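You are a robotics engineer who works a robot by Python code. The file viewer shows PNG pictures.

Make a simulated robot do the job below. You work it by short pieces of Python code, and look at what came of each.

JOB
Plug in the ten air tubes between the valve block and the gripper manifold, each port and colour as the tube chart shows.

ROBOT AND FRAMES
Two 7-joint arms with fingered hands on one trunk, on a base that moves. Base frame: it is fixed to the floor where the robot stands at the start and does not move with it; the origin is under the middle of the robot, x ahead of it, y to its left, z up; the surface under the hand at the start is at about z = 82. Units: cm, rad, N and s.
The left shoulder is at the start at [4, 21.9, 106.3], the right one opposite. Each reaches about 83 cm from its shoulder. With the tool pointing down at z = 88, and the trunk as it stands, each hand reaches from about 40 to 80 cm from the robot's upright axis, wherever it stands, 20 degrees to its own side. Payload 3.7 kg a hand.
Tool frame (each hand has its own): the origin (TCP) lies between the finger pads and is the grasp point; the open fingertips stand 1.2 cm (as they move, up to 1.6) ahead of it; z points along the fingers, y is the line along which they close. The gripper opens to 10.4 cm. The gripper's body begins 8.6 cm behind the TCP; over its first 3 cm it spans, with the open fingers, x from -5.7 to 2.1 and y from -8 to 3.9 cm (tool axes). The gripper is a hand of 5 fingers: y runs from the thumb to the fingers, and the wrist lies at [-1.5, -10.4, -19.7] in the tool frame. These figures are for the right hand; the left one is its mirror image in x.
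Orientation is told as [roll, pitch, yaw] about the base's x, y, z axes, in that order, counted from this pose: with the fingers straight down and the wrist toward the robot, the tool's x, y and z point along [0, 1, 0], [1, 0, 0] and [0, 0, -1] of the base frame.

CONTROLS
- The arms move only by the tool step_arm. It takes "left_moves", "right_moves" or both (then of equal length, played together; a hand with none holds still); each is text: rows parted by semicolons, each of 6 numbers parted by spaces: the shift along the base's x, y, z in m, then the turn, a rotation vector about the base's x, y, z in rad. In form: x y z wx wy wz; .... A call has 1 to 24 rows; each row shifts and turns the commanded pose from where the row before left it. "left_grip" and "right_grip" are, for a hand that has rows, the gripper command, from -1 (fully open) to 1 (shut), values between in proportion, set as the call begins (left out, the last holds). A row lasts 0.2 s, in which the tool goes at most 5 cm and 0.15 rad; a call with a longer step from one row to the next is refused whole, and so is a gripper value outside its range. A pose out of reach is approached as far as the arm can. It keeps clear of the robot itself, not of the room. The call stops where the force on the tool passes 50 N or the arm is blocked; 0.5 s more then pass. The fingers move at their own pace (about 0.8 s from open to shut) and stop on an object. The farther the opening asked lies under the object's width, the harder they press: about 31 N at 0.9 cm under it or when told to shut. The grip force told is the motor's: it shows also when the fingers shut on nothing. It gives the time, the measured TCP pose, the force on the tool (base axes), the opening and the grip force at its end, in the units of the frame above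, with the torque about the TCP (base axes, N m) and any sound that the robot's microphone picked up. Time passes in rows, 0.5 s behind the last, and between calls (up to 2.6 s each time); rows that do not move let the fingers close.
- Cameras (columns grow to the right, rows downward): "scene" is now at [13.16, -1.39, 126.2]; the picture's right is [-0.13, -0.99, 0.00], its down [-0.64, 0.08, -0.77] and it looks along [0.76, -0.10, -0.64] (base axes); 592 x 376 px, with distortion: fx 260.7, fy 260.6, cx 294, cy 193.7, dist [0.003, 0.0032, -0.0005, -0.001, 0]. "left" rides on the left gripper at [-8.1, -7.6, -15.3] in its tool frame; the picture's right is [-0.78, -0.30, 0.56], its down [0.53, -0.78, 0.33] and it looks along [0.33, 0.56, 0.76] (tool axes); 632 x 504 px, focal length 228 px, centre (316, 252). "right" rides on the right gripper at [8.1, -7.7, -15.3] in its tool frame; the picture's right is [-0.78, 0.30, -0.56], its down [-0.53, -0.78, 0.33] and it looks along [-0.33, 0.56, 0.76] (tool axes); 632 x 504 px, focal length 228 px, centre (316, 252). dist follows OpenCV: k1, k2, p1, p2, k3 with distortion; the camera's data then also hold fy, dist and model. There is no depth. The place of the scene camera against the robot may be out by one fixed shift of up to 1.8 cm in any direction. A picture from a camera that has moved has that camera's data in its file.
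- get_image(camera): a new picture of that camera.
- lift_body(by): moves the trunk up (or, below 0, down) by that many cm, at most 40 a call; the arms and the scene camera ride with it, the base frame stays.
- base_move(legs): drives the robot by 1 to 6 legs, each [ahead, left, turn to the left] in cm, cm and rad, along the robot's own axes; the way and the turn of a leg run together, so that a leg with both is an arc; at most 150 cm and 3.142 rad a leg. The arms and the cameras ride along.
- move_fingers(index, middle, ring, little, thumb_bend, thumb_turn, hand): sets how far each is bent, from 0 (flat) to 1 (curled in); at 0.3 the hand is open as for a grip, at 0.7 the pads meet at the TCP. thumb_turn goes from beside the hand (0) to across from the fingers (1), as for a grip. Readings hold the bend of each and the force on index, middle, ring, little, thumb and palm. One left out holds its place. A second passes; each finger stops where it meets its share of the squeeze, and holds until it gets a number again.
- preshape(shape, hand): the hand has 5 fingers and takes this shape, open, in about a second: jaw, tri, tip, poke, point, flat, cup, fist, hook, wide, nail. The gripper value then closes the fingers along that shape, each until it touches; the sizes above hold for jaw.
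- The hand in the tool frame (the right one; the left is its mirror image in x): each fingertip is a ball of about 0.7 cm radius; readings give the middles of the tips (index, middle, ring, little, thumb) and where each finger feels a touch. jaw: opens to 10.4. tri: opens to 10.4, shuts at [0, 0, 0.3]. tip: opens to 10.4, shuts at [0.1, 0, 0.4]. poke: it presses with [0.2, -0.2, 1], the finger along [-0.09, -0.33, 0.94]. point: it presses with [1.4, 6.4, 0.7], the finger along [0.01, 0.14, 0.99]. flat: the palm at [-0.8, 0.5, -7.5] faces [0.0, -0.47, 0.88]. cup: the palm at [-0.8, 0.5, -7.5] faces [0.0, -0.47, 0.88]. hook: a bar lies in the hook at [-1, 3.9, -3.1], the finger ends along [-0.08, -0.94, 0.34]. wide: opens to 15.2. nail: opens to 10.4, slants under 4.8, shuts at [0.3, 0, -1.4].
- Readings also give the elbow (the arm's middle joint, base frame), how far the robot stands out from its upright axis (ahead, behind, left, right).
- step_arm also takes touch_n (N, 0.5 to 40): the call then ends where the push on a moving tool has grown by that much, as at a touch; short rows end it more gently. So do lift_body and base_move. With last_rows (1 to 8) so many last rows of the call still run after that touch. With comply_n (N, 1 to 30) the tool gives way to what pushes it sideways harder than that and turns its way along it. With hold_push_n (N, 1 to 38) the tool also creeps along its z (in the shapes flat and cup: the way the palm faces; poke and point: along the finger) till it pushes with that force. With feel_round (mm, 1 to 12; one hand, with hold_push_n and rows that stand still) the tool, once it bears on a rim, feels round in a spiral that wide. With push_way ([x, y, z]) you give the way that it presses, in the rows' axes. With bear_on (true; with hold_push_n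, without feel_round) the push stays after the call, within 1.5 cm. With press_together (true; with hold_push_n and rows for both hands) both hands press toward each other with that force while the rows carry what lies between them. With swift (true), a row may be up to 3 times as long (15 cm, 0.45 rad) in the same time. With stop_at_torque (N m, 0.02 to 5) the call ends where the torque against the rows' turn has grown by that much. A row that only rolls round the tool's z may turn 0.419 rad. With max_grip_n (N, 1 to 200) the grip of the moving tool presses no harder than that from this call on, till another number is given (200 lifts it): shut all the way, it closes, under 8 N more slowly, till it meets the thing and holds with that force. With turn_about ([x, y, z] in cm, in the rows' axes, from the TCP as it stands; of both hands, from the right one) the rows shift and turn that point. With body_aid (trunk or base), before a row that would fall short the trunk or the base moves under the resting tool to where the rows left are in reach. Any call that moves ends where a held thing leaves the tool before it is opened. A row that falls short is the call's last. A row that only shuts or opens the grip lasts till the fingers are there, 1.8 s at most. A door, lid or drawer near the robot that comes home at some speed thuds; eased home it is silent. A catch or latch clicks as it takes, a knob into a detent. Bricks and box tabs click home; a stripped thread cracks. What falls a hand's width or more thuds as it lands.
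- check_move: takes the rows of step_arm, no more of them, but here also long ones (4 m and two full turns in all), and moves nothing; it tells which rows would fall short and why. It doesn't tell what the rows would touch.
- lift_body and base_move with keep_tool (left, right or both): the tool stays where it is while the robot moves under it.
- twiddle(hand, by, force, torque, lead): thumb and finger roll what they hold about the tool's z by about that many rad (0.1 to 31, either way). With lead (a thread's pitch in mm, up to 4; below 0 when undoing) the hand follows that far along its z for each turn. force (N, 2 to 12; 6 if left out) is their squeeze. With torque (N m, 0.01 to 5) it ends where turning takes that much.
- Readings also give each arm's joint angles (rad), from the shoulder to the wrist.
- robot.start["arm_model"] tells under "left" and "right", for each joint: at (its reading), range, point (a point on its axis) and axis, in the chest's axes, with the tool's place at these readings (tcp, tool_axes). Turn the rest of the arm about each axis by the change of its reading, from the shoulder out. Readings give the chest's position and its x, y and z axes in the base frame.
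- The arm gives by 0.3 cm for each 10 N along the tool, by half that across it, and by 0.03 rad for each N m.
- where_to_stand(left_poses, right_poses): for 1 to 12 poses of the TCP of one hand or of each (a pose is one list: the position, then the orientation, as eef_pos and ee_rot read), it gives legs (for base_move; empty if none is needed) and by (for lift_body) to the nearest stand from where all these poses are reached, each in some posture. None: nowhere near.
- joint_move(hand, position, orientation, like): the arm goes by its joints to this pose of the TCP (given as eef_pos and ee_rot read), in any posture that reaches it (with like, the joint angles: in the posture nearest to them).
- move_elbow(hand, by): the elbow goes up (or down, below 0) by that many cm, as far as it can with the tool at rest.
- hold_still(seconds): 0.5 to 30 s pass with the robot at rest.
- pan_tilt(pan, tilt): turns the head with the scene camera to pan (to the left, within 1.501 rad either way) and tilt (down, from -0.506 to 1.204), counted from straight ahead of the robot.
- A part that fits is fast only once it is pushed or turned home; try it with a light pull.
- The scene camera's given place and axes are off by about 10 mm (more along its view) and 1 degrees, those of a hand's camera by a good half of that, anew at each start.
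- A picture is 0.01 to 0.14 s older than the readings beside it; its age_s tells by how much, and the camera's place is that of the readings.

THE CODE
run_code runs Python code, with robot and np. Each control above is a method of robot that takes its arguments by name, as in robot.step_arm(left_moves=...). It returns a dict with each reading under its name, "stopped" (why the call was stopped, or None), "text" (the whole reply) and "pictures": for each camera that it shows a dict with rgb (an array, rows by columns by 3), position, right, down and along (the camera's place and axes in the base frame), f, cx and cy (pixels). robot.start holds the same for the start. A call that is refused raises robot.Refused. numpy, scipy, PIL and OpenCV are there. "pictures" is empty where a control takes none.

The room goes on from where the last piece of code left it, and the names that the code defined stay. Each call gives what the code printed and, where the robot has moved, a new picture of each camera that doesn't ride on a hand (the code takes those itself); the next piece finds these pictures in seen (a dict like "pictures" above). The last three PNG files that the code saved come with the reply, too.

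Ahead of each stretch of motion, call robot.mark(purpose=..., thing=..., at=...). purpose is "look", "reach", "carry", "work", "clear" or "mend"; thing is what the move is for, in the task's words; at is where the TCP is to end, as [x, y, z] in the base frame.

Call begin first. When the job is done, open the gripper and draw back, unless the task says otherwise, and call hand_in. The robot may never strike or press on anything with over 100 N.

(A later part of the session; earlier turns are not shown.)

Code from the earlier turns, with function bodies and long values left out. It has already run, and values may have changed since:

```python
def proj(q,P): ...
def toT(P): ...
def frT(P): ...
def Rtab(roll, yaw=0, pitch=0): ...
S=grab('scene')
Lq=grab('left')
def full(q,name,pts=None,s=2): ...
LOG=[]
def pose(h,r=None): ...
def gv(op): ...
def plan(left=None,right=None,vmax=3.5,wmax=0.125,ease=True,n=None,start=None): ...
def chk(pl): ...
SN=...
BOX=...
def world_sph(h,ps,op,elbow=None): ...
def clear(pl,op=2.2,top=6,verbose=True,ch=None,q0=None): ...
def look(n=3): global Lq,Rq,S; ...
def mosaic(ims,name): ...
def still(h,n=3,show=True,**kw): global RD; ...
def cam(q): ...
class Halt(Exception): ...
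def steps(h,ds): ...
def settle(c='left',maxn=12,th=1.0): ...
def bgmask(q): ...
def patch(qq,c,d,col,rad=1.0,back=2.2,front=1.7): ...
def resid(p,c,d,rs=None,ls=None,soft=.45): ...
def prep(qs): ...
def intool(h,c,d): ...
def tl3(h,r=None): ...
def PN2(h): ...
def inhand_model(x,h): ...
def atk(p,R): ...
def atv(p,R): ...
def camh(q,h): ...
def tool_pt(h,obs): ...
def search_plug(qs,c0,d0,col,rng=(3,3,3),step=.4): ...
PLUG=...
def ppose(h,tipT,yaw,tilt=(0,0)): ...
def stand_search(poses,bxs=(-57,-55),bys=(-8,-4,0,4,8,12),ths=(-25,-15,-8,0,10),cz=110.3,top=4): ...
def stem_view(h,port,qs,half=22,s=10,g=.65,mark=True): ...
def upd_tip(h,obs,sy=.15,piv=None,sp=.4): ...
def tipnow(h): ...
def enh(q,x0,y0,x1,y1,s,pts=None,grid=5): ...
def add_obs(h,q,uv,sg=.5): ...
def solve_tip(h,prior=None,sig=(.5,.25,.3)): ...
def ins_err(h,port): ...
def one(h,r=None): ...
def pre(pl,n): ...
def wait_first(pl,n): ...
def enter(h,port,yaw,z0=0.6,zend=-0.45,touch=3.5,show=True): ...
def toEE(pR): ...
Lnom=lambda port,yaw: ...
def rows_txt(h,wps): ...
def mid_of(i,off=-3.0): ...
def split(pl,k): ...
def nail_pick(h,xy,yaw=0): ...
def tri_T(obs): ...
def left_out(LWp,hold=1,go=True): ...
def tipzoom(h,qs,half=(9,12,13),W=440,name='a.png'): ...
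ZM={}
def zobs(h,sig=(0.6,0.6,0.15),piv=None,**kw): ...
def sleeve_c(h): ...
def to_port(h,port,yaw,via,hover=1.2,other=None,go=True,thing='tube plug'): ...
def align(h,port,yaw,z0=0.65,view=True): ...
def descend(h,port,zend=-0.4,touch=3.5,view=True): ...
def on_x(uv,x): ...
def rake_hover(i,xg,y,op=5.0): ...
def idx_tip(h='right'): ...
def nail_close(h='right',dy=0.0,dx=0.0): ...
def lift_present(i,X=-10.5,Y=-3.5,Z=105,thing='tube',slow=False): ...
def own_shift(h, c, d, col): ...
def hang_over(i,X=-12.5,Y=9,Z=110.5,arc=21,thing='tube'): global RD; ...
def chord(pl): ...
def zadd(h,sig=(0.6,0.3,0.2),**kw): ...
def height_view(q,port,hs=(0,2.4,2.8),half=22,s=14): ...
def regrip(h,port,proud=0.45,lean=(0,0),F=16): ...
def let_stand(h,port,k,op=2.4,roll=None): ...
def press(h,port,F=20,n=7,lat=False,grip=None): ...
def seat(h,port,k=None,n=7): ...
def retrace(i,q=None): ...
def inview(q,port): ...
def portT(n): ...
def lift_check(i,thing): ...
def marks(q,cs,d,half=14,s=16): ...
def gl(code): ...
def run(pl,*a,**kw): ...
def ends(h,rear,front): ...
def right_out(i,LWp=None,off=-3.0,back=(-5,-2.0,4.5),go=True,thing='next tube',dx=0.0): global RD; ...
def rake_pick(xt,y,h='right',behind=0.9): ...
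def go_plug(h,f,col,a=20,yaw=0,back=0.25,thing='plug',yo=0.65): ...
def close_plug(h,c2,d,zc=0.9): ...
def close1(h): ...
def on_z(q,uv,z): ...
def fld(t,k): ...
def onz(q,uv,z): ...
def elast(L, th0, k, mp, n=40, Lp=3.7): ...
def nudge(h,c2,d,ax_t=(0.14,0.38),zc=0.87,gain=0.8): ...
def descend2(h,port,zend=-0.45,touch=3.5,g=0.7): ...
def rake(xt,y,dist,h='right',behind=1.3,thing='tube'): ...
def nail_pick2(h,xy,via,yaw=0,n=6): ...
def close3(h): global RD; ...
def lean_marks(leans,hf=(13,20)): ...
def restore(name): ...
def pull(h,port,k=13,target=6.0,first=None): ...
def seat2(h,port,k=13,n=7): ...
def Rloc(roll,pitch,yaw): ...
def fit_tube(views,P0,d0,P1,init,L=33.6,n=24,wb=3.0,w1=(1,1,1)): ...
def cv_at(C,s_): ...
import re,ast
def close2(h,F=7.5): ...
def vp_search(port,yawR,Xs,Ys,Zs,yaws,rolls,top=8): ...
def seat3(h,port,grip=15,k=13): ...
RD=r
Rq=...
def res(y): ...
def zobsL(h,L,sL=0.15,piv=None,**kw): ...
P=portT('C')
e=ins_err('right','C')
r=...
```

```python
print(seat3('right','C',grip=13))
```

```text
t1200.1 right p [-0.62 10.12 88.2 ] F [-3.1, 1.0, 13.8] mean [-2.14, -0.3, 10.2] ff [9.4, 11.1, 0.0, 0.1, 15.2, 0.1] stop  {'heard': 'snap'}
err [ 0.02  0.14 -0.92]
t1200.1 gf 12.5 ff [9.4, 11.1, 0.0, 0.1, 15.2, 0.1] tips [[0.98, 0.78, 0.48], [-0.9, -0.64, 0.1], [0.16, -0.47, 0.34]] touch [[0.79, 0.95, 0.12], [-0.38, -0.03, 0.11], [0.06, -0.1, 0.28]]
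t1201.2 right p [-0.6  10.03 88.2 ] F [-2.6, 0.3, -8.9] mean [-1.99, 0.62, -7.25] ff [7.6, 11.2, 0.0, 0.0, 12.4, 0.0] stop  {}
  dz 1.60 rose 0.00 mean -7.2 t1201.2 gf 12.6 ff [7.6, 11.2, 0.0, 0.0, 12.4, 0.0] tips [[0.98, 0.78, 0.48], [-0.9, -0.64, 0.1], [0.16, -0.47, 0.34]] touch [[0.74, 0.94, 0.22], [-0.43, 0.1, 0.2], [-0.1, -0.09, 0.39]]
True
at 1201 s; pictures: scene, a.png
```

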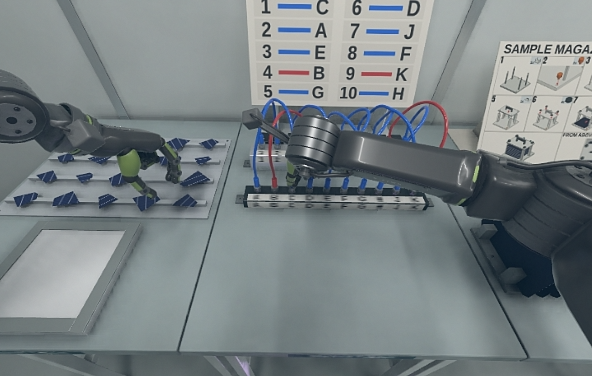

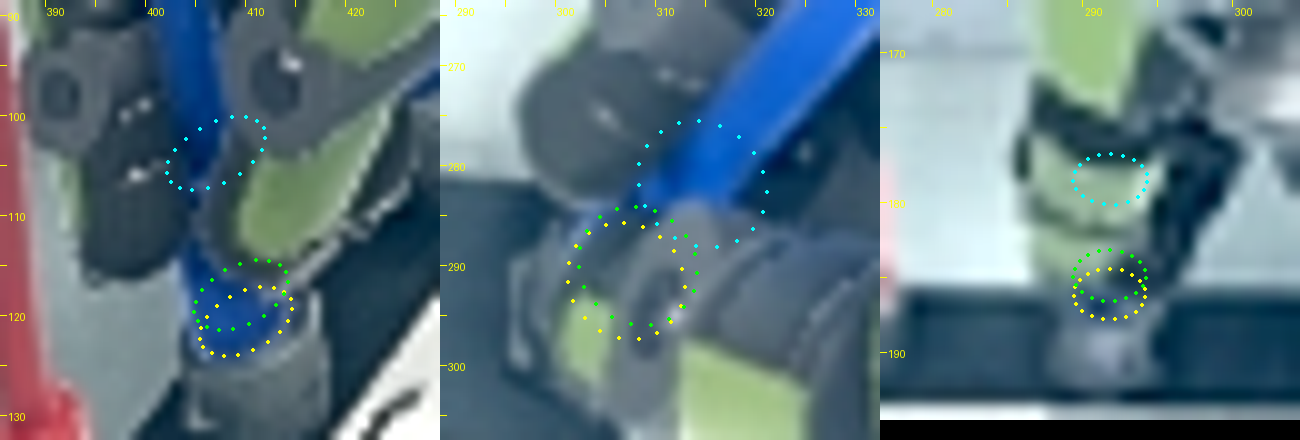

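```python
p,R=pose('right'); xh=R[:,0]*[1,1,0]; xh/=np.linalg.norm(xh)
robot.mark(purpose='clear',thing='blue tube plug seated in manifold port C',at=list(frT(p-0.4*xh)))
try: r=run(steps('right',[[0,0,-0.3],-0.15*xh,-0.25*xh,[0,0,0]]),show=False,right_grip=gv(3.2))
except Halt as e: print('halt',e)
one('right'); print(tl3('right'),RD['right_bend'])
look(2); prep([S,Lq,Rq])
mosaic([height_view(q,'C',hs=(0,0.4,2.4),half=hf,s=s) for q,hf,s in ((Lq,22,10),(Rq,22,10),(S,14,15)) if inview(q,'C')],'a.png')
print(BOX)
```

```text
t1202.5 right p [-0.7   9.84 88.49] F [-3.2, 2.2, -1.0] mean None ff [0.0, 0.1, 0.0, 0.1, 0.0, 0.0] stop  {}
t1202.5 gf 0.0 ff [0.0, 0.1, 0.0, 0.1, 0.0, 0.0] tips [[0.85, 2.38, 0.42], [-0.9, 2.45, 0.46], [0.01, -2.39, 0.25]] touch [] [0.58, 0.57, 0.94, 0.97, 0.58, 1.0]
{'valve': ([9.6, -21, 0], [14.3, 21, 87.0]), 'vports': ([12.2, -19, 0], [13.9, 19, 88.5]), 'sol': ([14.8, -19.6, 0], [19, 19.6, 87.9]), 'man': ([-3.3, -21, 0], [1.5, 21, 84.5]), 'mports': ([-0.8, -19, 0], [0.8, 19, 85.9]), 'chart': ([21.3, -22, 93], [40, 22, 130]), 'stack': ([-24.5, -50, 0], [-5, -30.5, 100]), 'stackfoot': ([-23, -50, 0], [-7, -28, 87]), 'table': ([-33, -100, 0], [40, 100, 82.12]), 'solar': ([-8, 29, 0], [25, 70, 84.5])}
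at 1203 s; pictures: scene, a.png
```

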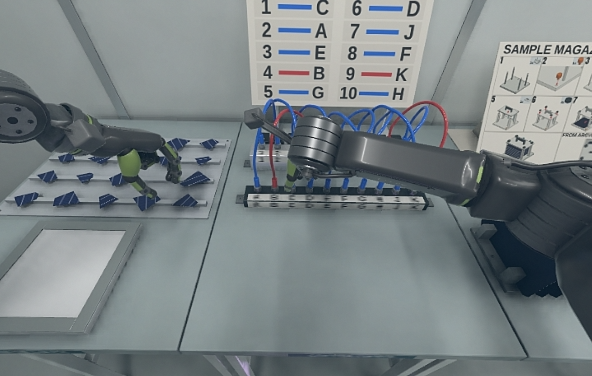

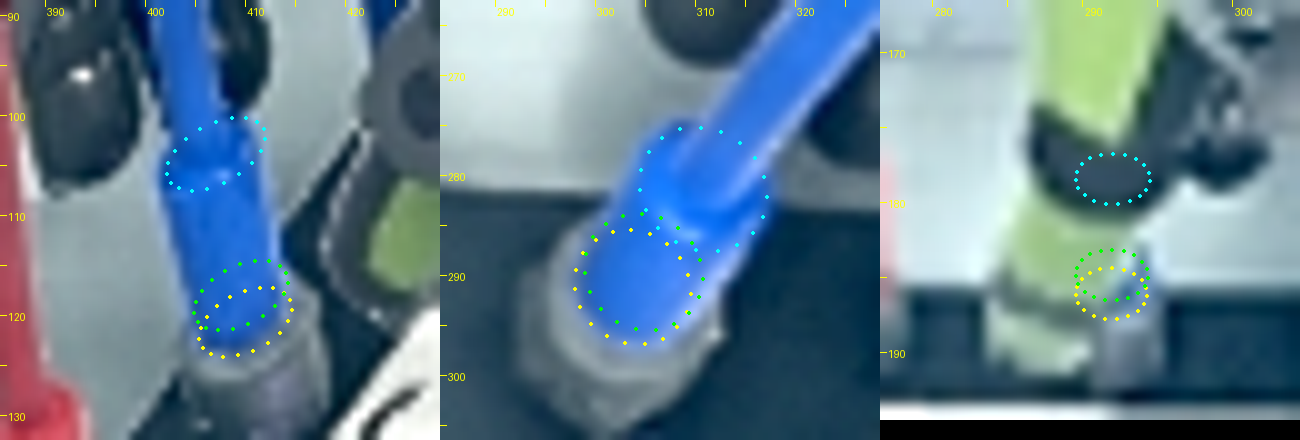

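```python
recs=[]
for l in LOG:
    try:
        d={}
        for k in ('time_s','left_eef_pos','right_eef_pos','left_contact_force','right_contact_force','robot x, y, heading'):
            d[k]=ast.literal_eval(re.search(re.escape(k)+r': (.*)',l).group(1))
        for k in ('left_mean force','right_mean force'):
            m_=re.search(re.escape(k)+r': (.*)',l); d[k]=ast.literal_eval(m_.group(1)) if m_ else None
        m_=re.search(r'heard: (.*)',l); d['heard']=m_.group(1) if m_ else None
        recs.append(d)
    except Exception as e: pass
names=[1,2,3,4,5,6,7,8,9,10]+list('ABCDEFGHJK')
for i,d in enumerate(recs):
    if d['heard']:
        best=min(((np.linalg.norm(toT(d[h+'_eef_pos'])-portT(n)-[0,0,2]),h,str(n)) for h in ('left','right') for n in names))
        h=best[1]; fs=[]
        for e in recs[i+1:i+7]:
            if np.linalg.norm(np.array(e[h+'_eef_pos'])-d[h+'_eef_pos'])>1.6 or e['heard']=='snap': break
            fs.append((e[h+'_contact_force'][2],e[h+'_mean force'][2] if e[h+'_mean force'] else None))
        print(d['time_s'],d['heard'],h,best[2],round(best[0],1),'push',d[h+'_contact_force'][2],fs)
```

```text
154.2 snap left 10 0.9 push 16.1 [(5.1, 4.93), (-3.4, -3.76)]
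168.1 snap right H 0.3 push 9.1 [(-7.1, -6.55)]
235.1 snap left 8 0.5 push 9.0 [(-0.7, -0.84), (-6.6, -7.15)]
250.6 snap right F 0.4 push 17.8 [(-7.2, -5.93)]
323.8 snap left 9 0.2 push 19.1 [(-3.5, -1.42)]
344.7 snap right K 0.3 push 15.9 [(-1.6, -0.91), (-3.3, -3.2)]
408.8 snap left 7 0.7 push 16.3 [(-9.2, -8.71)]
420.4 snap right J 0.2 push 11.5 [(-6.8, -6.24)]
500.8 snap left 6 0.8 push 13.0 [(-8.0, -7.31)]
512.6 snap right D 0.5 push 16.3 [(-10.5, -8.57)]
688.1 snap left 5 0.5 push 16.4 [(-11.2, -9.39)]
700.5 snap right G 0.7 push 11.4 [(-3.7, -2.37), (-7.4, -7.27)]
832.7 snap left 4 0.2 push 19.5 [(-9.9, -6.94)]
852.6 snap right B 0.7 push 12.0 [(-0.6, -0.06), (-0.6, -1.49), (-3.6, -3.77)]
857.1 pop right B 1.3 push 2.3 [(-0.3, None), (0.4, None), (3.2, None)]
862.5 snap right B 0.7 push 14.3 [(-7.8, -7.18), (0.4, None)]
959.1 snap left 3 0.8 push 14.3 [(-9.0, -8.26), (-1.9, None), (-0.9, -1.08), (0.3, 0.92), (-3.3, -2.52), (-0.2, None)]
1023.0 snap right E 0.5 push 14.7 [(-11.2, -9.81)]
1083.9 snap left 2 0.8 push 13.9 [(-8.5, -7.33)]
1098.9 snap right A 1.1 push 11.7 [(-6.9, -7.49), (-0.4, -0.57)]
1188.4 snap left 1 0.5 push 12.7 [(-8.1, -7.0), (-1.1, None)]
1200.1 snap right C 0.8 push 13.8 [(-8.9, -7.25), (-1.0, None)]
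at 1203 s; pictures: none, as the robot has not moved
```

```python
def gpose(port,R,h='right',proud=0.0):
    sg=1 if h=='left' else -1
    return (portT(port)+[0,0,2.4+proud-0.65]-R@np.array([sg*0.03,0.25,0.35]),R)
p0,R0_=pose('right')
WK=(np.array([-7,-19,92.5]),Rtab(6,-8))
w=[(p0+[-0.2,-0.4,2.3],R0_),(p0+[-5.5,-1.8,4.5],Rtab(12,-18)),(np.array([-9,-4,94.]),Rtab(6,-10)),WK]
pl=plan(right=w); o=clear(pl,op=3.2,top=4); print(chk(pl))
for port,R in (('K',Rtab(10,-10)),(10,Rtab(15,0)),(10,Rtab(25,15)),(9,Rtab(10,0)),(9,Rtab(10,25))):
    pl2=plan(right=[gpose(port,R)],start={'right':WK}); print(port); b,q=clear(pl2,op=3.2,top=4,q0=o[1]); print(np.round(q['right'],2))
```

```text
rows 12 [((1.2, 'mdip', 0), ('r', 'mports')), ((2.6, 'mdip', 0), ('r', 'man')), ((4.6, 'lmcp', 12), ('r', 'stack')), ((4.9, 'mdip', 0), ('r', 'table'))] LR (13.4, 'cam/cam', 3) {'left': array([0.  , 0.52]), 'right': array([0.  , 0.45])}
(12, 'every row is in reach')
K
rows 4 [((1.0, 'mdip', 4), ('r', 'mports')), ((2.1, 'mdip', 4), ('r', 'man')), ((3.5, 'fa2', 4), ('r', 'stack')), ((4.5, 'mdip', 4), ('r', 'table'))] LR (39.0, 'cam/cam', 0) {'left': array([0.  , 0.52]), 'right': array([0.  , 0.56])}
[ 1.54  0.9  -1.64  1.67 -2.06  0.97 -2.06]
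10
rows 8 [((0.7, 'mdip', 7), ('r', 'vports')), ((1.2, 'mdip', 8), ('r', 'sol')), ((2.2, 'mdip', 8), ('r', 'valve')), ((3.5, 'elbow', 8), ('r', 'stack'))] LR (39.0, 'cam/cam', 0) {'left': array([0.  , 0.52]), 'right': array([0.  , 0.11])}
[ 1.51  0.49 -1.47  0.78 -1.55  0.9  -2.9 ]
10
rows 8 [((0.6, 'mdip', 7), ('r', 'vports')), ((1.0, 'mdip', 8), ('r', 'sol')), ((1.4, 'elbow', 6), ('r', 'stack')), ((2.1, 'mdip', 8), ('r', 'valve'))] LR (39.0, 'cam/cam', 0) {'left': array([0.  , 0.52]), 'right': array([12.49,  0.  ])}
[ 1.43  0.33 -1.01  0.33 -1.46  1.16 -3.  ]
9
rows 8 [((0.8, 'mdip', 7), ('r', 'vports')), ((1.3, 'mdip', 8), ('r', 'sol')), ((2.2, 'mdip', 8), ('r', 'valve')), ((4.3, 'ipip', 8), ('r', 'chart'))] LR (38.9, 'cam/cam', 1) {'left': array([0.  , 0.52]), 'right': array([0.  , 0.29])}
[ 1.57  0.44 -1.6   0.87 -1.64  0.88 -2.71]
9
rows 8 [((0.8, 'mdip', 7), ('r', 'vports')), ((1.3, 'mdip', 8), ('r', 'sol')), ((2.3, 'mdip', 8), ('r', 'valve')), ((3.0, 'lmcp', 8), ('r', 'chart'))] LR (39.0, 'cam/cam', 0) {'left': array([0.  , 0.52]), 'right': array([16.92,  0.  ])}
[ 1.52  0.17 -1.16  0.19 -1.48  1.12 -3.  ]
at 1203 s; pictures: scene
```

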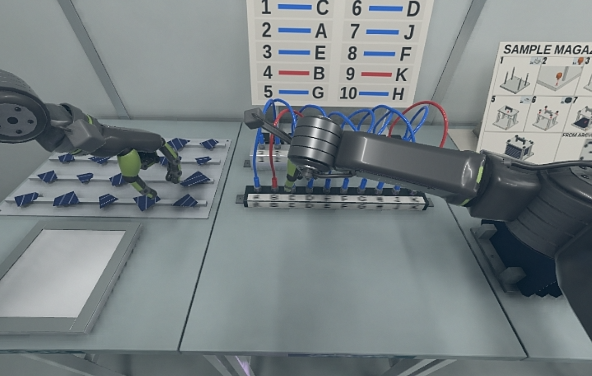

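```python
WK=(np.array([-8.3,-19.5,92.0]),Rtab(6,-8))
w=[(p0+[-0.2,-0.4,2.3],R0_),(p0+[-5.5,-1.8,4.5],Rtab(12,-18)),(np.array([-9.5,-3,93.5]),Rtab(6,-10)),WK]
pl=plan(right=w); o=clear(pl,op=3.2,top=4)
robot.mark(purpose='reach',thing='red plug in manifold port K, for a pull check',at=list(frT(WK[0])))
r=run(pl,show=False); one('right',r)
look(4); prep([S,Lq,Rq]); full(Rq,'a.png'); enh(S,230,85,460,215,6).save('b.png')
```

```text
rows 13 [((1.2, 'mdip', 0), ('r', 'mports')), ((2.6, 'mdip', 0), ('r', 'man')), ((4.1, 'lmcp', 13), ('r', 'stack')), ((4.9, 'mdip', 0), ('r', 'table'))] LR (13.5, 'cam/cam', 3) {'left': array([0.  , 0.52]), 'right': array([0.  , 0.42])}
t1206.4 right p [ -8.19 -19.6   91.92] F [-0.3, -0.5, 0.7] mean None ff [0.0, 0.0, 0.1, 0.1, 0.0, 0.0] stop  {}
at 1206 s; pictures: scene, a.png, b.png
```

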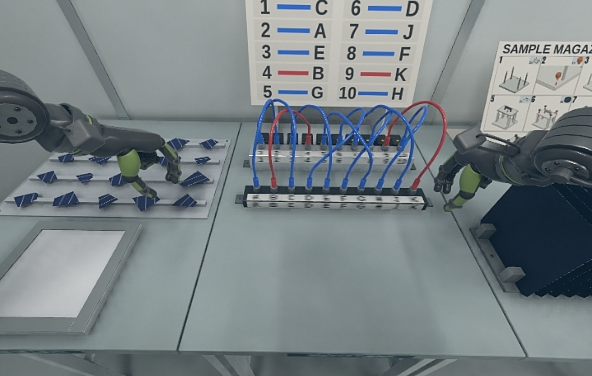

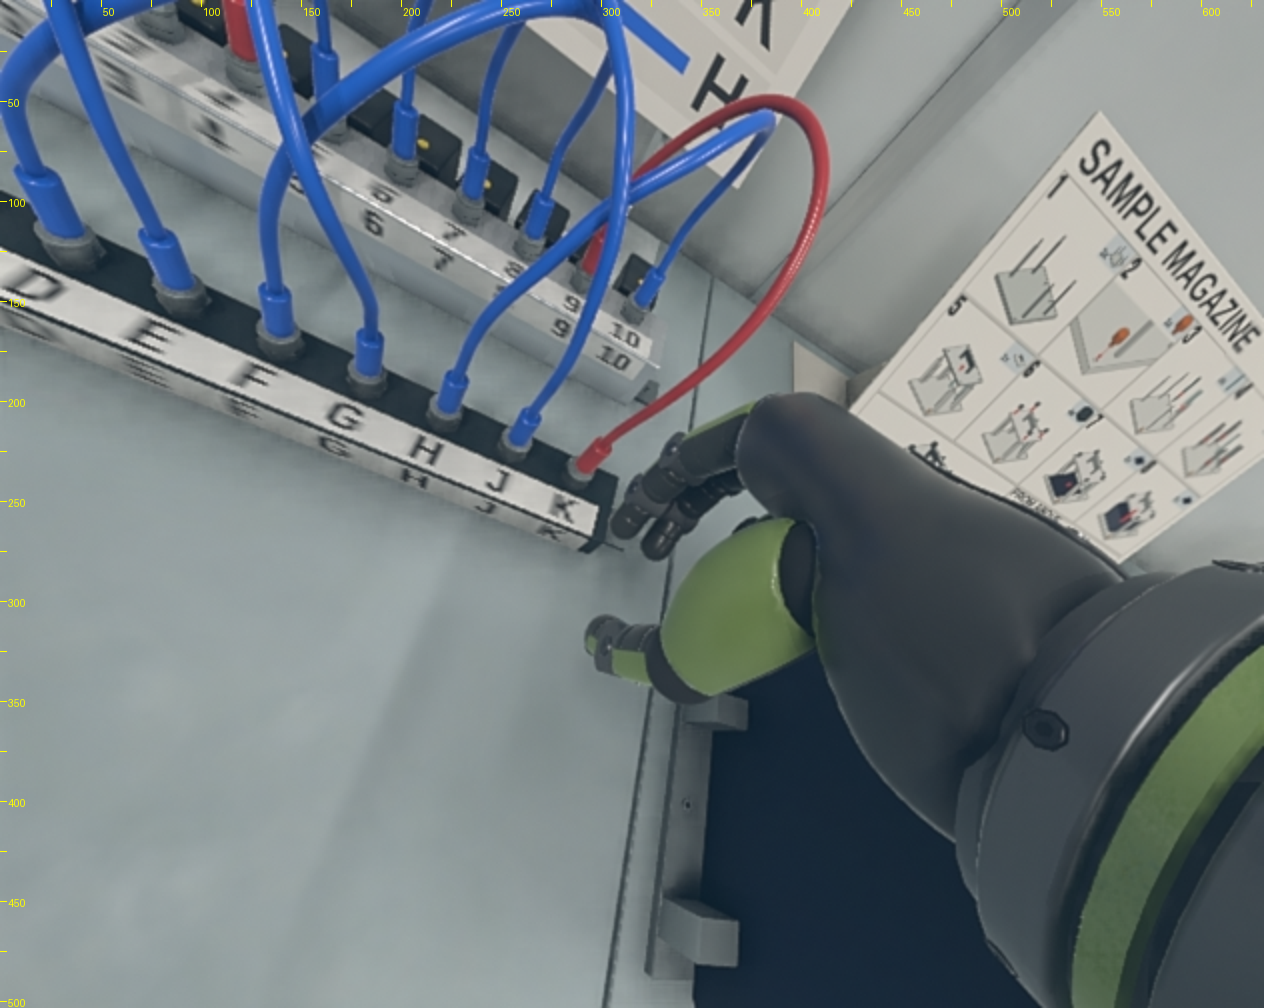

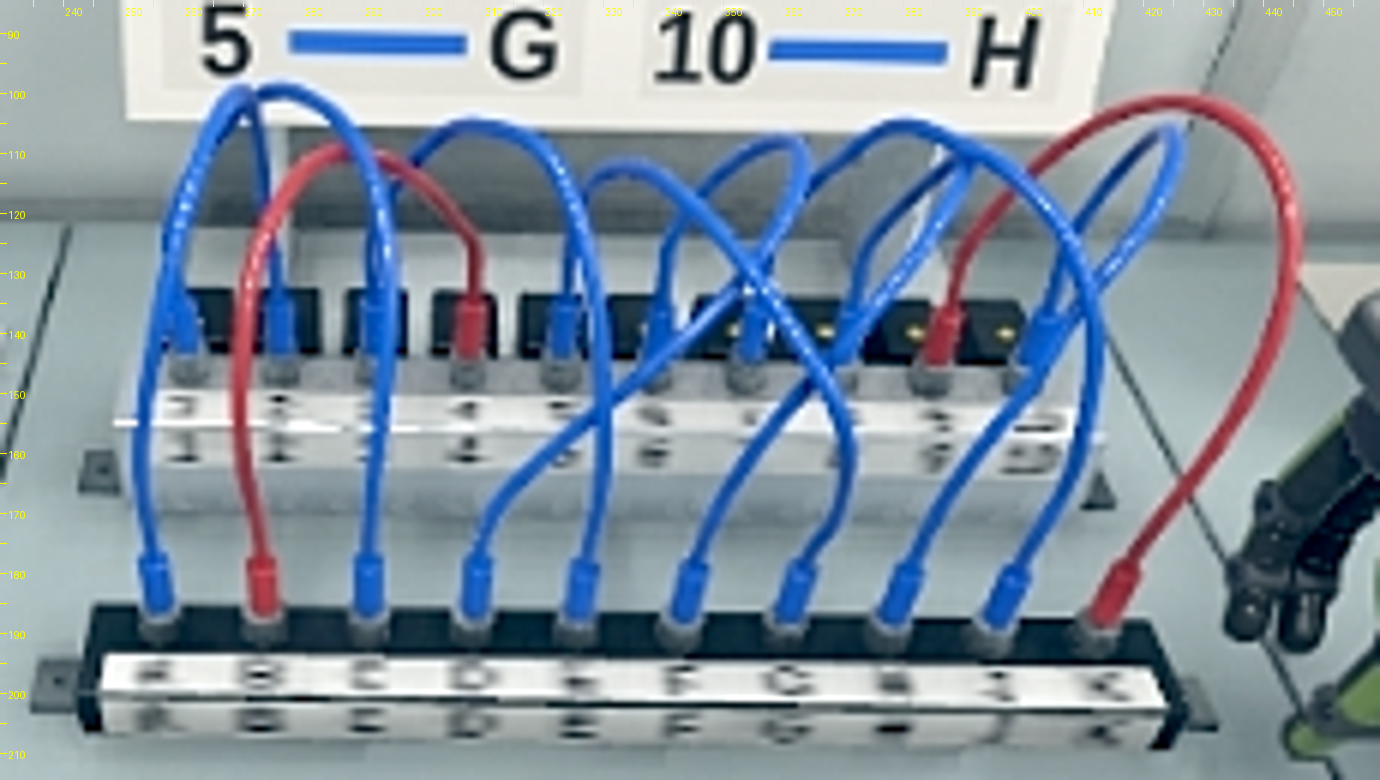

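```python
def sp(pts): return [(230+x/6-0.5,85+y/6-0.5) for x,y in pts]
def rp_(pts): return [(x/2-0.25,y/2-0.25) for x,y in pts]
AR={}
data={(9,'K'):([(950,305),(962,255),(1000,200),(1060,145),(1120,112),(1175,101),(1230,120),(1275,170),(1293,240),(1280,320),(1240,410),(1185,490),(1130,560)],[(645,170),(690,130),(730,110),(770,101),(805,120),(822,170),(810,240),(770,310),(710,370),(650,412),(605,440)]),
(10,'H'):([(1050,310),(1062,255),(1095,195),(1135,150),(1168,130),(1180,155),(1160,205),(1105,275),(1020,385),(960,465),(910,560)],[(657,272),(680,230),(720,185),(755,145),(770,120),(740,128),(680,162),(620,200),(550,250),(490,310),(458,370)]),
(8,'F'):([(850,310),(862,250),(900,205),(950,163),(965,170),(940,220),(890,290),(810,380),(740,460),(695,560)],[(545,195),(560,150),(590,100),(608,65),(560,5),(480,22),(400,60),(320,115),(275,180),(273,280)]),
(7,'J'):([(755,310),(765,255),(810,185),(860,145),(905,125),(960,145),(1020,185),(1070,250),(1093,330),(1085,430),(1060,500),(1015,565)],[(478,150),(487,90),(510,35),(610,10),(625,90),(620,200),(595,300),(560,370),(530,410)])}
for (v,m_),(a,b) in data.items():
    P0=portT(v)+[0,0,2.4]; P1=portT(m_)+[0,0,2.4]
    init=[P0,P0+[-0.5,-0.5,7],P0*0.65+P1*0.35+[0,-1,12],P0*0.2+P1*0.8+[0,-1,12],P1+[-1,-0.5,6],P1]
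    C,o=fit_tube([(S,sp(a)),(Rq,rp_(b))],P0,np.array([0,0,1.]),P1,init,w1=(10,10,10),wb=2.0); AR[v]=C
    print(v,m_,'res',np.abs(o.fun[-len(a)-len(b):]).max().round(1),np.round(C[::3],1).tolist())
```

```text
9 K res 0.6 [[13.0, -14.0, 90.8], [13.1, -14.1, 94.9], [12.0, -15.4, 98.8], [9.7, -17.2, 101.8], [6.4, -19.4, 102.4], [3.5, -20.8, 99.8], [1.8, -20.4, 96.0], [0.7, -19.2, 92.1], [0.0, -18.0, 88.2]]
10 H res 0.4 [[13.0, -18.0, 90.8], [12.8, -17.7, 94.9], [11.2, -17.9, 98.8], [8.1, -17.5, 101.6], [4.3, -16.0, 102.1], [1.7, -13.7, 99.9], [0.6, -11.7, 96.4], [0.2, -10.4, 92.4], [0.0, -10.0, 88.2]]
8 F res 0.6 [[13.0, -10.0, 90.8], [12.8, -10.0, 94.9], [10.8, -10.8, 98.5], [7.4, -10.4, 100.9], [3.6, -8.8, 101.3], [0.8, -6.5, 99.4], [-0.2, -4.0, 96.2], [-0.1, -2.5, 92.3], [0.0, -2.0, 88.2]]
7 J res 0.5 [[13.0, -6.0, 90.8], [12.6, -5.8, 94.9], [11.3, -7.1, 98.7], [8.7, -9.0, 101.2], [5.1, -11.2, 101.6], [1.8, -13.0, 99.9], [-0.2, -14.0, 96.4], [-0.7, -14.0, 92.3], [0.0, -14.0, 88.2]]
at 1206 s; pictures: none, as the robot has not moved
```

```python
enh(S,465,30,560,180,6).save('a.png')
A=tri_T([(Rq,(550,56)),(S,(497.5,41.5))]); print(toT(A[0]),np.round(A[1],1))
def archd(pl,op=3.2):
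    out={}
    for i,x in enumerate(pl['right']):
        c,r_=world_sph('right',x,op)
        for v,C in AR.items():
            D=np.linalg.norm(c[:,None]-C[None],axis=2).min(1)-r_-0.3; j=D.argmin()
            if v not in out or D[j]<out[v][0]: out[v]=(round(float(D[j]),1),SN[j],i)
    return out
gK=gpose('K',Rtab(9,-10))
plK=plan(right=[(np.array([-4,-23,91.5]),Rtab(4,-10)),(gK[0]+[-0.3,-4.2,1.0],Rtab(6,-10)),gK],vmax=2.5); bK,qK=clear(plK,op=3.6,top=4); print(archd(plK),chk(plK))
for ro,yw in ((22,-8),(22,-16),(28,-16)):
    g10=gpose(10,Rtab(ro,yw)); g9=gpose(9,Rtab(ro,yw))
    pl2=plan(right=[(gK[0]+[0,-4.5,2.5],Rtab(6,-10)),(np.array([6,-25,93.5]),Rtab(12,yw)),(g10[0]+[-0.6,-4.5,1.2],g10[1]),g10],start={'right':gK}); print(ro,yw); b,q=clear(pl2,op=3.6,top=4,q0=qK); print(archd(pl2),np.round(q['right'],2))
    pl3=plan(right=[g9],start={'right':g10}); b,q=clear(pl3,op=3.6,top=3,q0=q); print(archd(pl3))
```

```text
[ 26.27 -38.13 108.51] [1.9 1.2]
rows 8 [((1.1, 'mdip', 8), ('r', 'mports')), ((1.5, 'lmcp', 3), ('r', 'stack')), ((2.1, 'mdip', 8), ('r', 'man')), ((4.5, 'mdip', 8), ('r', 'table'))] LR (39.4, 'cam/cam', 0) {'left': array([0.  , 0.52]), 'right': array([0.  , 0.51])}
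{9: (-0.7, 'imcp', 6), 10: (3.6, 'palm', 8), 8: (7.9, 'cam', 8), 7: (3.1, 'itip', 8)} (8, 'every row is in reach')
22 -8
rows 9 [((0.9, 'mdip', 9), ('r', 'vports')), ((1.1, 'mdip', 9), ('r', 'sol')), ((1.1, 'mdip', 0), ('r', 'mports')), ((2.1, 'mdip', 9), ('r', 'valve'))] LR (39.9, 'imcp/cam', 0) {'left': array([0.  , 0.52]), 'right': array([0.  , 0.22])}
{9: (-0.6, 'imcp', 1), 10: (1.1, 'itip', 8), 8: (6.2, 'cam', 9), 7: (3.1, 'itip', 0)} [ 1.48  0.55 -1.45  0.88 -1.6   0.84 -2.67]
rows 2 [((0.9, 'mdip', 0), ('r', 'vports')), ((1.1, 'mdip', 2), ('r', 'sol')), ((2.1, 'mdip', 2), ('r', 'valve'))] LR (41.9, 'imcp/cam', 2) {'left': array([0.  , 0.52]), 'right': array([0.  , 0.34])}
{9: (-2.5, 'base', 2), 10: (-1.6, 'base', 2), 8: (3.0, 'itip', 2), 7: (4.1, 'flange', 2)}
22 -16
rows 9 [((0.8, 'mdip', 9), ('r', 'vports')), ((1.1, 'mdip', 9), ('r', 'sol')), ((1.1, 'mdip', 0), ('r', 'mports')), ((2.0, 'mdip', 9), ('r', 'valve'))] LR (39.9, 'imcp/cam', 0) {'left': array([0.  , 0.52]), 'right': array([0.  , 0.52])}
{9: (-0.7, 'flange', 9), 10: (0.9, 'tb2', 9), 8: (5.5, 'cam', 9), 7: (3.1, 'itip', 0)} [ 1.53  0.58 -1.57  0.98 -1.71  0.8  -2.36]
rows 2 [((0.8, 'mdip', 2), ('r', 'vports')), ((1.1, 'mdip', 2), ('r', 'sol')), ((2.0, 'mdip', 0), ('r', 'valve'))] LR (40.9, 'imcp/cam', 2) {'left': array([0.  , 0.52]), 'right': array([0.  , 0.64])}
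{9: (-3.0, 'base', 2), 10: (-2.0, 'base', 2), 8: (3.1, 'ttip', 2), 7: (2.9, 'flange', 2)}
28 -16
rows 9 [((0.8, 'mdip', 9), ('r', 'vports')), ((1.0, 'mdip', 9), ('r', 'sol')), ((1.1, 'mdip', 0), ('r', 'mports')), ((2.0, 'mdip', 9), ('r', 'valve'))] LR (39.9, 'imcp/cam', 0) {'left': array([0.  , 0.52]), 'right': array([0.  , 0.47])}
{9: (-0.6, 'imcp', 1), 10: (1.1, 'itip', 9), 8: (6.7, 'ttip', 9), 7: (3.1, 'itip', 0)} [ 1.48  0.61 -1.51  0.99 -1.65  0.75 -2.4 ]
rows 2 [((0.7, 'mdip', 1), ('r', 'vports')), ((1.0, 'mdip', 2), ('r', 'sol')), ((2.0, 'mdip', 2), ('r', 'valve'))] LR (42.6, 'imcp/cam', 2) {'left': array([0.  , 0.52]), 'right': array([0. , 0.6])}
{9: (-2.4, 'base', 2), 10: (-1.2, 'palm', 2), 8: (3.1, 'ttip', 2), 7: (3.7, 'flange', 2)}
at 1206 s; pictures: scene, a.png
```

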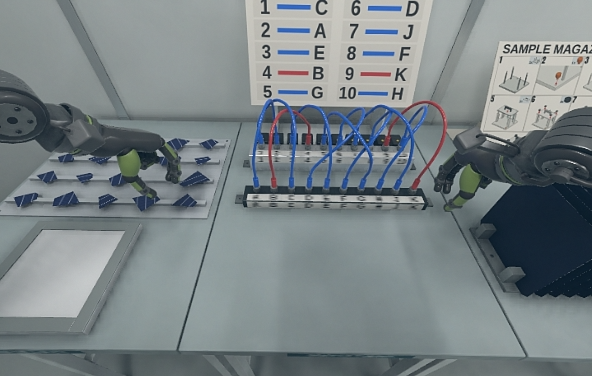

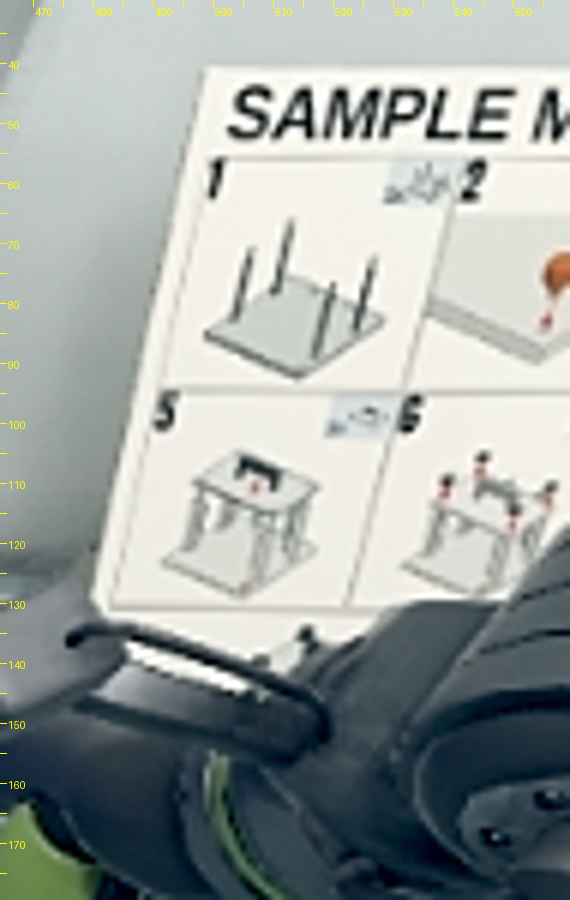

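```python
BOX['sign']=(np.array([14,-80,0]),np.array([40,-37.5,110])) if isinstance(BOX['solar'][0],np.ndarray) else ([14,-80,0],[40,-37.5,110])
gK=gpose('K',Rtab(9,-10),proud=-0.1)
plK=plan(right=[(np.array([-4,-22.3,91.8]),Rtab(2,-10)),(gK[0]+[-0.3,-3.8,1.2],Rtab(5,-10)),gK],vmax=2.5); bK,qK=clear(plK,op=3.6,top=4); print(archd(plK))
robot.mark(purpose='reach',thing='red plug in manifold port K, for a pull check',at=list(frT(gK[0])))
r=run(plK,hold=1,show=False,right_grip=gv(3.6)); one('right',r); print(gK[0]-pose('right')[0])
look(3); prep([S,Lq,Rq])
mosaic([height_view(q,'K',hs=(0,0.4,2.4),half=hf,s=s) for q,hf,s in ((Rq,30,8),(S,14,15)) if inview(q,'K')],'a.png')
```

```text
rows 8 [((1.0, 'mdip', 8), ('r', 'mports')), ((2.0, 'mdip', 8), ('r', 'man')), ((2.4, 'lmcp', 2), ('r', 'stack')), ((4.4, 'mdip', 8), ('r', 'table'))] LR (39.4, 'cam/cam', 0) {'left': array([0.  , 0.52]), 'right': array([0.  , 0.51])}
{9: (-0.8, 'imcp', 6), 10: (3.6, 'palm', 8), 8: (7.9, 'cam', 8), 7: (3.1, 'itip', 8)}
t1208.6 right p [ -0.36 -18.17  87.61] F [-0.3, 0.3, 0.5] mean None ff [0.0, 0.1, 0.0, 0.0, 0.0, 0.0] stop  {}
[0.11 0.19 0.17]
at 1209 s; pictures: scene, a.png
```

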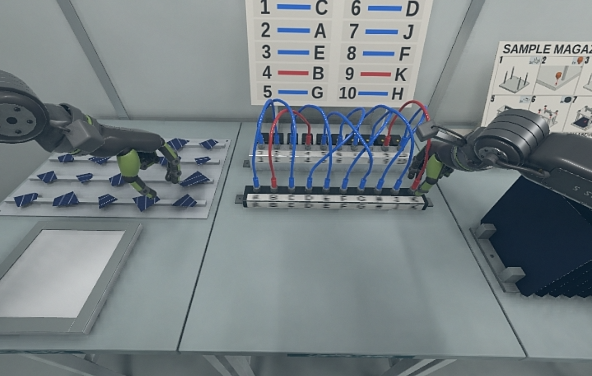

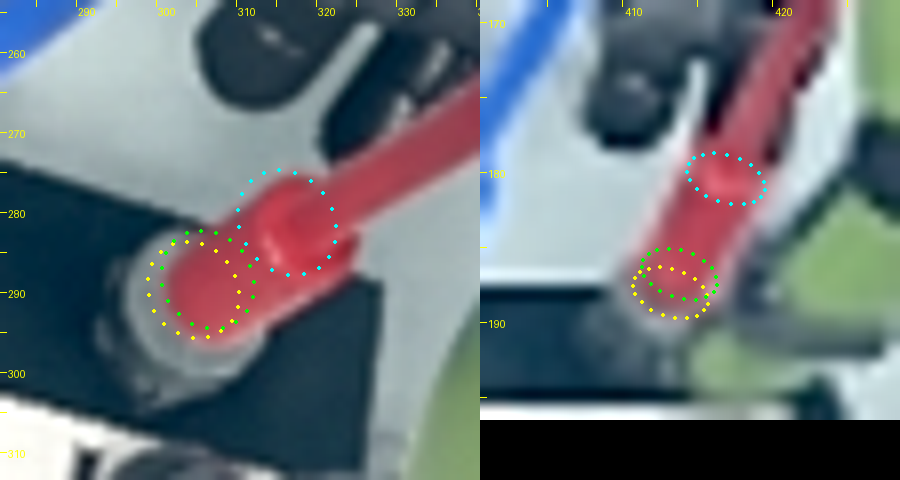

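```python
def check_pull(h,port,F=13):
    r=still(h,4,show=False,max_grip_n=F,**{h+'_grip':gv(0.1)}); one(h,r); print(tl3(h))
    p,R=pose(h); PLUG[h]={'tip':R.T@(portT(port)+[0,0,-1.1]-p),'d':R.T@np.array([0,0,-1.]),'piv':sleeve_c(h)}
    if r[h+'_finger forces'][4]<3: print('weak grip'); return None
    ok=pull(h,port,13); print('heard',RD.get('heard'))
    look(3); prep([S,Lq,Rq])
    mosaic([height_view(q,port,hs=(0,0.4,2.4),half=hf,s=s) for q,hf,s in ((Rq,22,10),(S,14,15)) if inview(q,port)],'a.png')
    return ok
print(check_pull('right','K'))
```

```text
t1211.1 right p [ -0.32 -18.22  87.57] F [0.4, -1.4, 0.7] mean [0.27, -0.31, 0.26] ff [4.3, 5.5, 0.1, 0.0, 7.3, 0.0] stop  {}
t1211.1 gf 9.0 ff [4.3, 5.5, 0.1, 0.0, 7.3, 0.0] tips [[0.86, 1.03, 0.38], [-0.9, 0.95, 0.41], [0.02, -0.77, 0.31]] touch [[0.44, 0.71, 0.35], [-0.47, 0.67, 0.94], [0.08, -0.25, 0.27]]
t1212.0 right p [ -0.32 -18.09  87.87] F [-0.1, -0.4, -9.6] mean [0.56, -0.27, -8.25] ff [6.1, 5.8, 0.0, 0.0, 8.7, 0.0] stop  {}
  dz 0.59 rose 0.30 mean -8.2 t1212.0 gf 13.3 ff [6.1, 5.8, 0.0, 0.0, 8.7, 0.0] tips [[0.86, 1.03, 0.38], [-1.0, 0.91, 0.4], [0.01, -0.73, 0.28]] touch [[0.48, 0.72, 0.29], [-0.48, 0.74, 0.88], [0.09, -0.23, 0.18]]
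heard None
True
at 1212 s; pictures: scene, a.png
```

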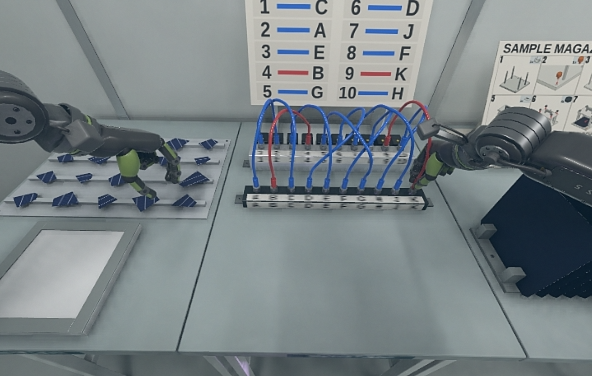

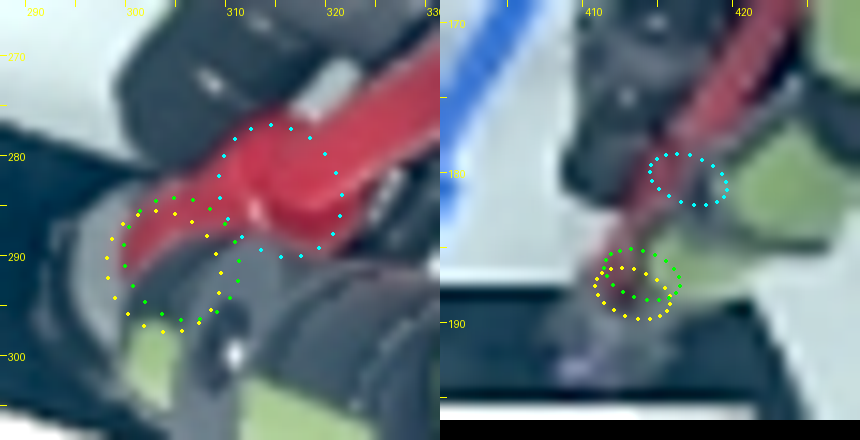

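```python
p0,R0_=pose('right'); g10=gpose(10,Rtab(24,-12),proud=-0.1)
pl2=plan(right=[(p0+[0,-3.8,1.8],Rtab(5,-10)),(np.array([2,-24.3,92.]),Rtab(6,-10)),(np.array([9,-24.5,93.3]),Rtab(16,-12)),(g10[0]+[-0.8,-4.0,1.3],g10[1]),g10],vmax=3.0); b,q=clear(pl2,op=3.6,top=6); print(archd(pl2,3.6),chk(pl2))
print({k:v for k,v in b.items() if 'stack' in k or 'sign' in k or 'chart' in k})
if b[('r','stack')][0]>1.8:
    robot.mark(purpose='reach',thing='blue plug in valve port 10, for a pull check',at=list(frT(g10[0])))
    r=run(wait_first(pl2,2),hold=1,show=False,right_grip=gv(3.6)); one('right',r); print(g10[0]-pose('right')[0])
    look(3); prep([S,Lq,Rq])
    mosaic([height_view(q,10,hs=(0,0.4,2.4),half=hf,s=s) for q,hf,s in ((Rq,30,8),(S,14,15)) if inview(q,10)],'a.png'); full(Rq,'b.png')
```

```text
rows 10 [((0.8, 'mdip', 10), ('r', 'vports')), ((1.0, 'mdip', 10), ('r', 'sol')), ((1.1, 'mdip', 0), ('r', 'mports')), ((1.9, 'mdip', 10), ('r', 'valve')), ((2.1, 'mdip', 0), ('r', 'man')), ((2.7, 'fa2', 0), ('r', 'stack'))] LR (39.9, 'imcp/cam', 0) {'left': array([0.  , 0.52]), 'right': array([0.  , 0.39])}
{9: (-0.6, 'imcp', 2), 10: (1.3, 'itip', 9), 8: (6.2, 'cam', 10), 7: (3.2, 'tb1', 0)} (10, 'every row is in reach')
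{('r', 'chart'): (4.5, 'ipip', 10), ('r', 'stack'): (2.7, 'fa2', 0), ('r', 'sign'): (5.8, 'lmcp', 7)}
t1217.7 right p [ 12.72 -18.04  90.81] F [-0.4, -0.1, 0.1] mean None ff [0.0, 0.1, 0.1, 0.0, 0.0, 0.0] stop  {}
[ 0.02 -0.01 -0.47]
at 1218 s; pictures: scene, a.png, b.png
```

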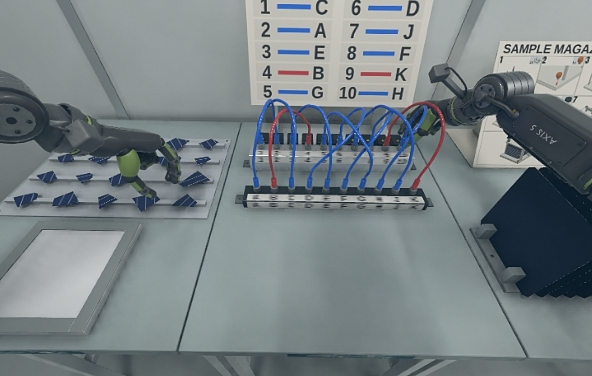

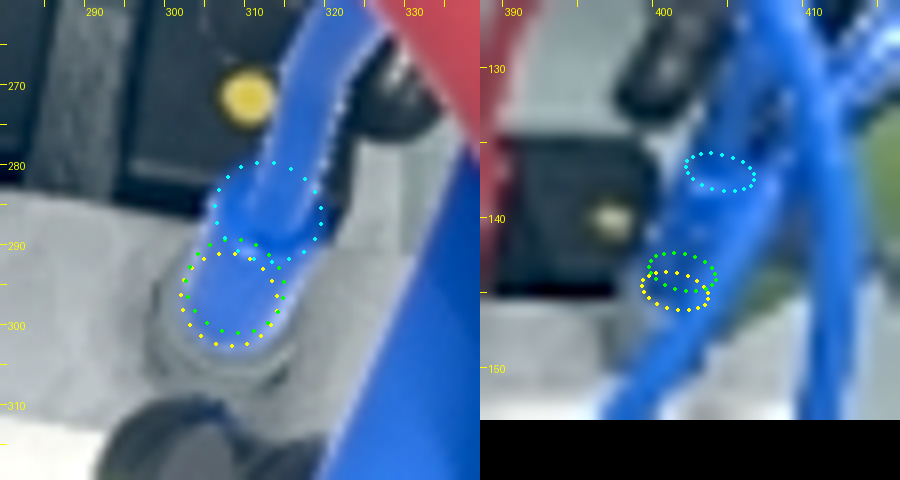

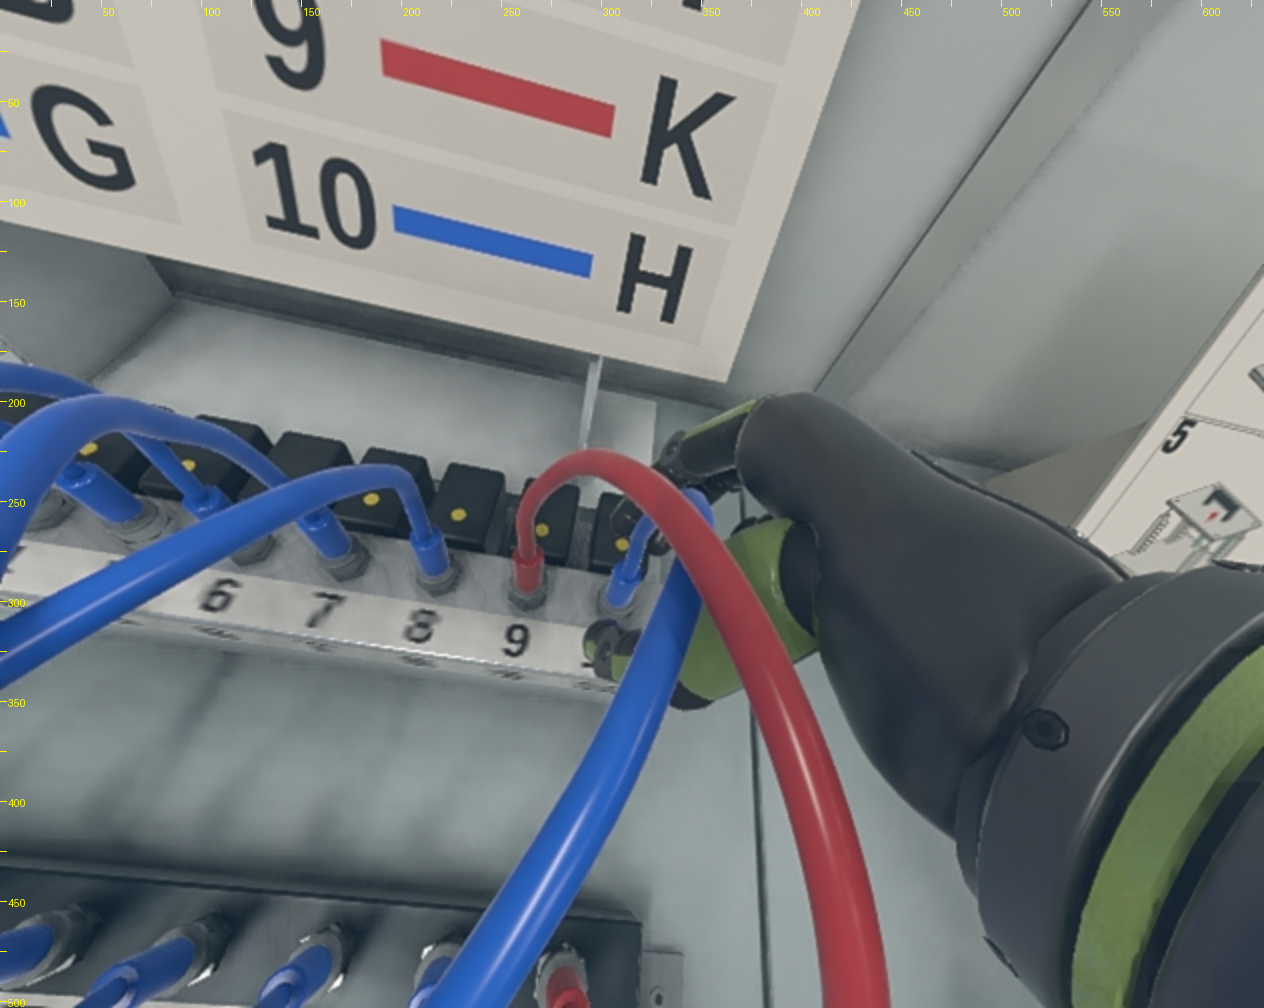

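```python
run(steps('right',[[0,0,-0.3],[0,0,-0.25]]),show=False); print(g10[0]-pose('right')[0])
print(check_pull('right',10))
```

```text
[0.11 0.09 0.12]
t1222.0 right p [ 12.7  -18.18  90.22] F [2.5, -1.3, -0.3] mean [0.57, -0.2, 0.08] ff [5.1, 8.6, 0.0, 0.0, 9.8, 0.0] stop  {}
t1222.0 gf 13.5 ff [5.1, 8.6, 0.0, 0.0, 9.8, 0.0] tips [[0.95, 0.73, 0.36], [-0.88, 1.1, 0.38], [-0.04, -0.79, 0.19]] touch [[0.6, 0.72, 0.16], [-0.49, 0.75, 1.02], [0.1, -0.32, 0.27]]
t1223.0 right p [ 12.72 -17.99  90.32] F [0.4, -0.4, -6.6] mean [1.35, -1.17, -6.91] ff [4.5, 7.6, 0.0, 0.1, 8.6, 0.1] stop  {}
  dz 0.52 rose 0.10 mean -6.9 t1223.0 gf 12.9 ff [4.5, 7.6, 0.0, 0.1, 8.6, 0.1] tips [[0.9, 0.81, 0.38], [-0.88, 1.1, 0.38], [-0.07, -0.81, 0.18]] touch [[0.58, 0.55, 0.09], [-0.48, 0.79, 0.83], [0.03, -0.32, 0.33]]
heard None
True
at 1223 s; pictures: scene, a.png
```

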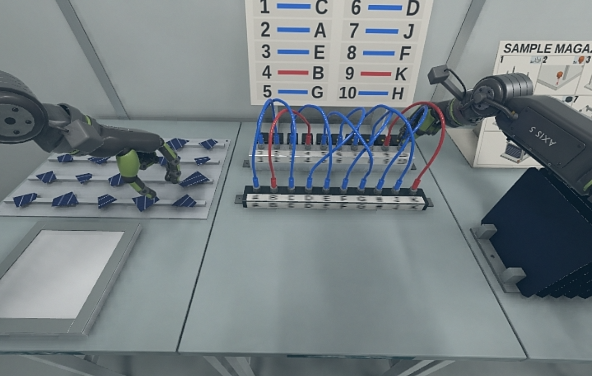

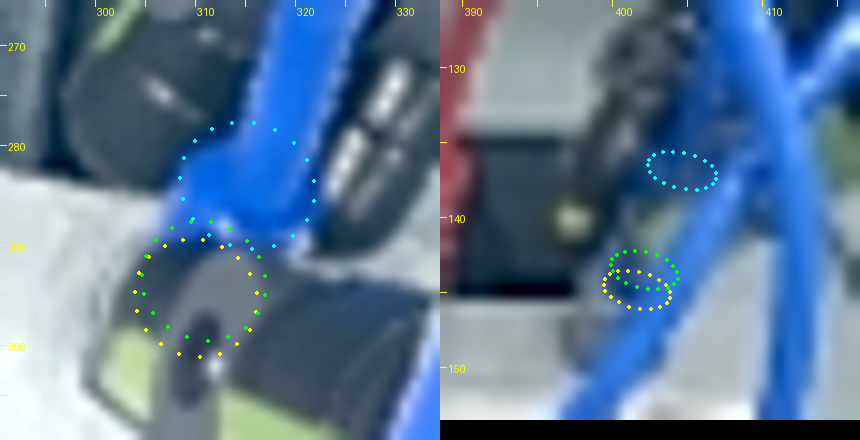

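```python
p0,R0_=pose('right'); g9=gpose(9,Rtab(26,-10),proud=-0.1)
pl3=plan(right=[((p0+g9[0])/2+[0,0,0.4],Rtab(25,-11)),g9],n=5); clear(pl3,op=3.6,top=3)
robot.mark(purpose='reach',thing='red plug in valve port 9, for a pull check',at=list(frT(g9[0])))
r=run(wait_first(pl3,2),hold=1,show=False,right_grip=gv(3.6)); one('right',r); print(g9[0]-pose('right')[0], r['right_torque'])
look(3); prep([S,Lq,Rq])
mosaic([height_view(q,9,hs=(0,0.4,2.4),half=hf,s=s) for q,hf,s in ((Rq,30,8),(S,14,15)) if inview(q,9)],'a.png'); full(Rq,'b.png')
```

```text
rows 5 [((0.7, 'mdip', 0), ('r', 'vports')), ((0.9, 'mdip', 0), ('r', 'sol')), ((1.9, 'mdip', 0), ('r', 'valve'))] LR (42.8, 'imcp/cam', 5) {'left': array([0.  , 0.51]), 'right': array([0.  , 0.48])}
t1226.7 right p [ 12.59 -14.15  90.84] F [0.1, -0.6, 2.2] mean None ff [0.0, 0.0, 0.0, 0.0, 0.0, 0.0] stop  {}
[ 0.16  0.08 -0.5 ] [-0.01, 0.0, 0.04]
at 1227 s; pictures: scene, a.png, b.png
```

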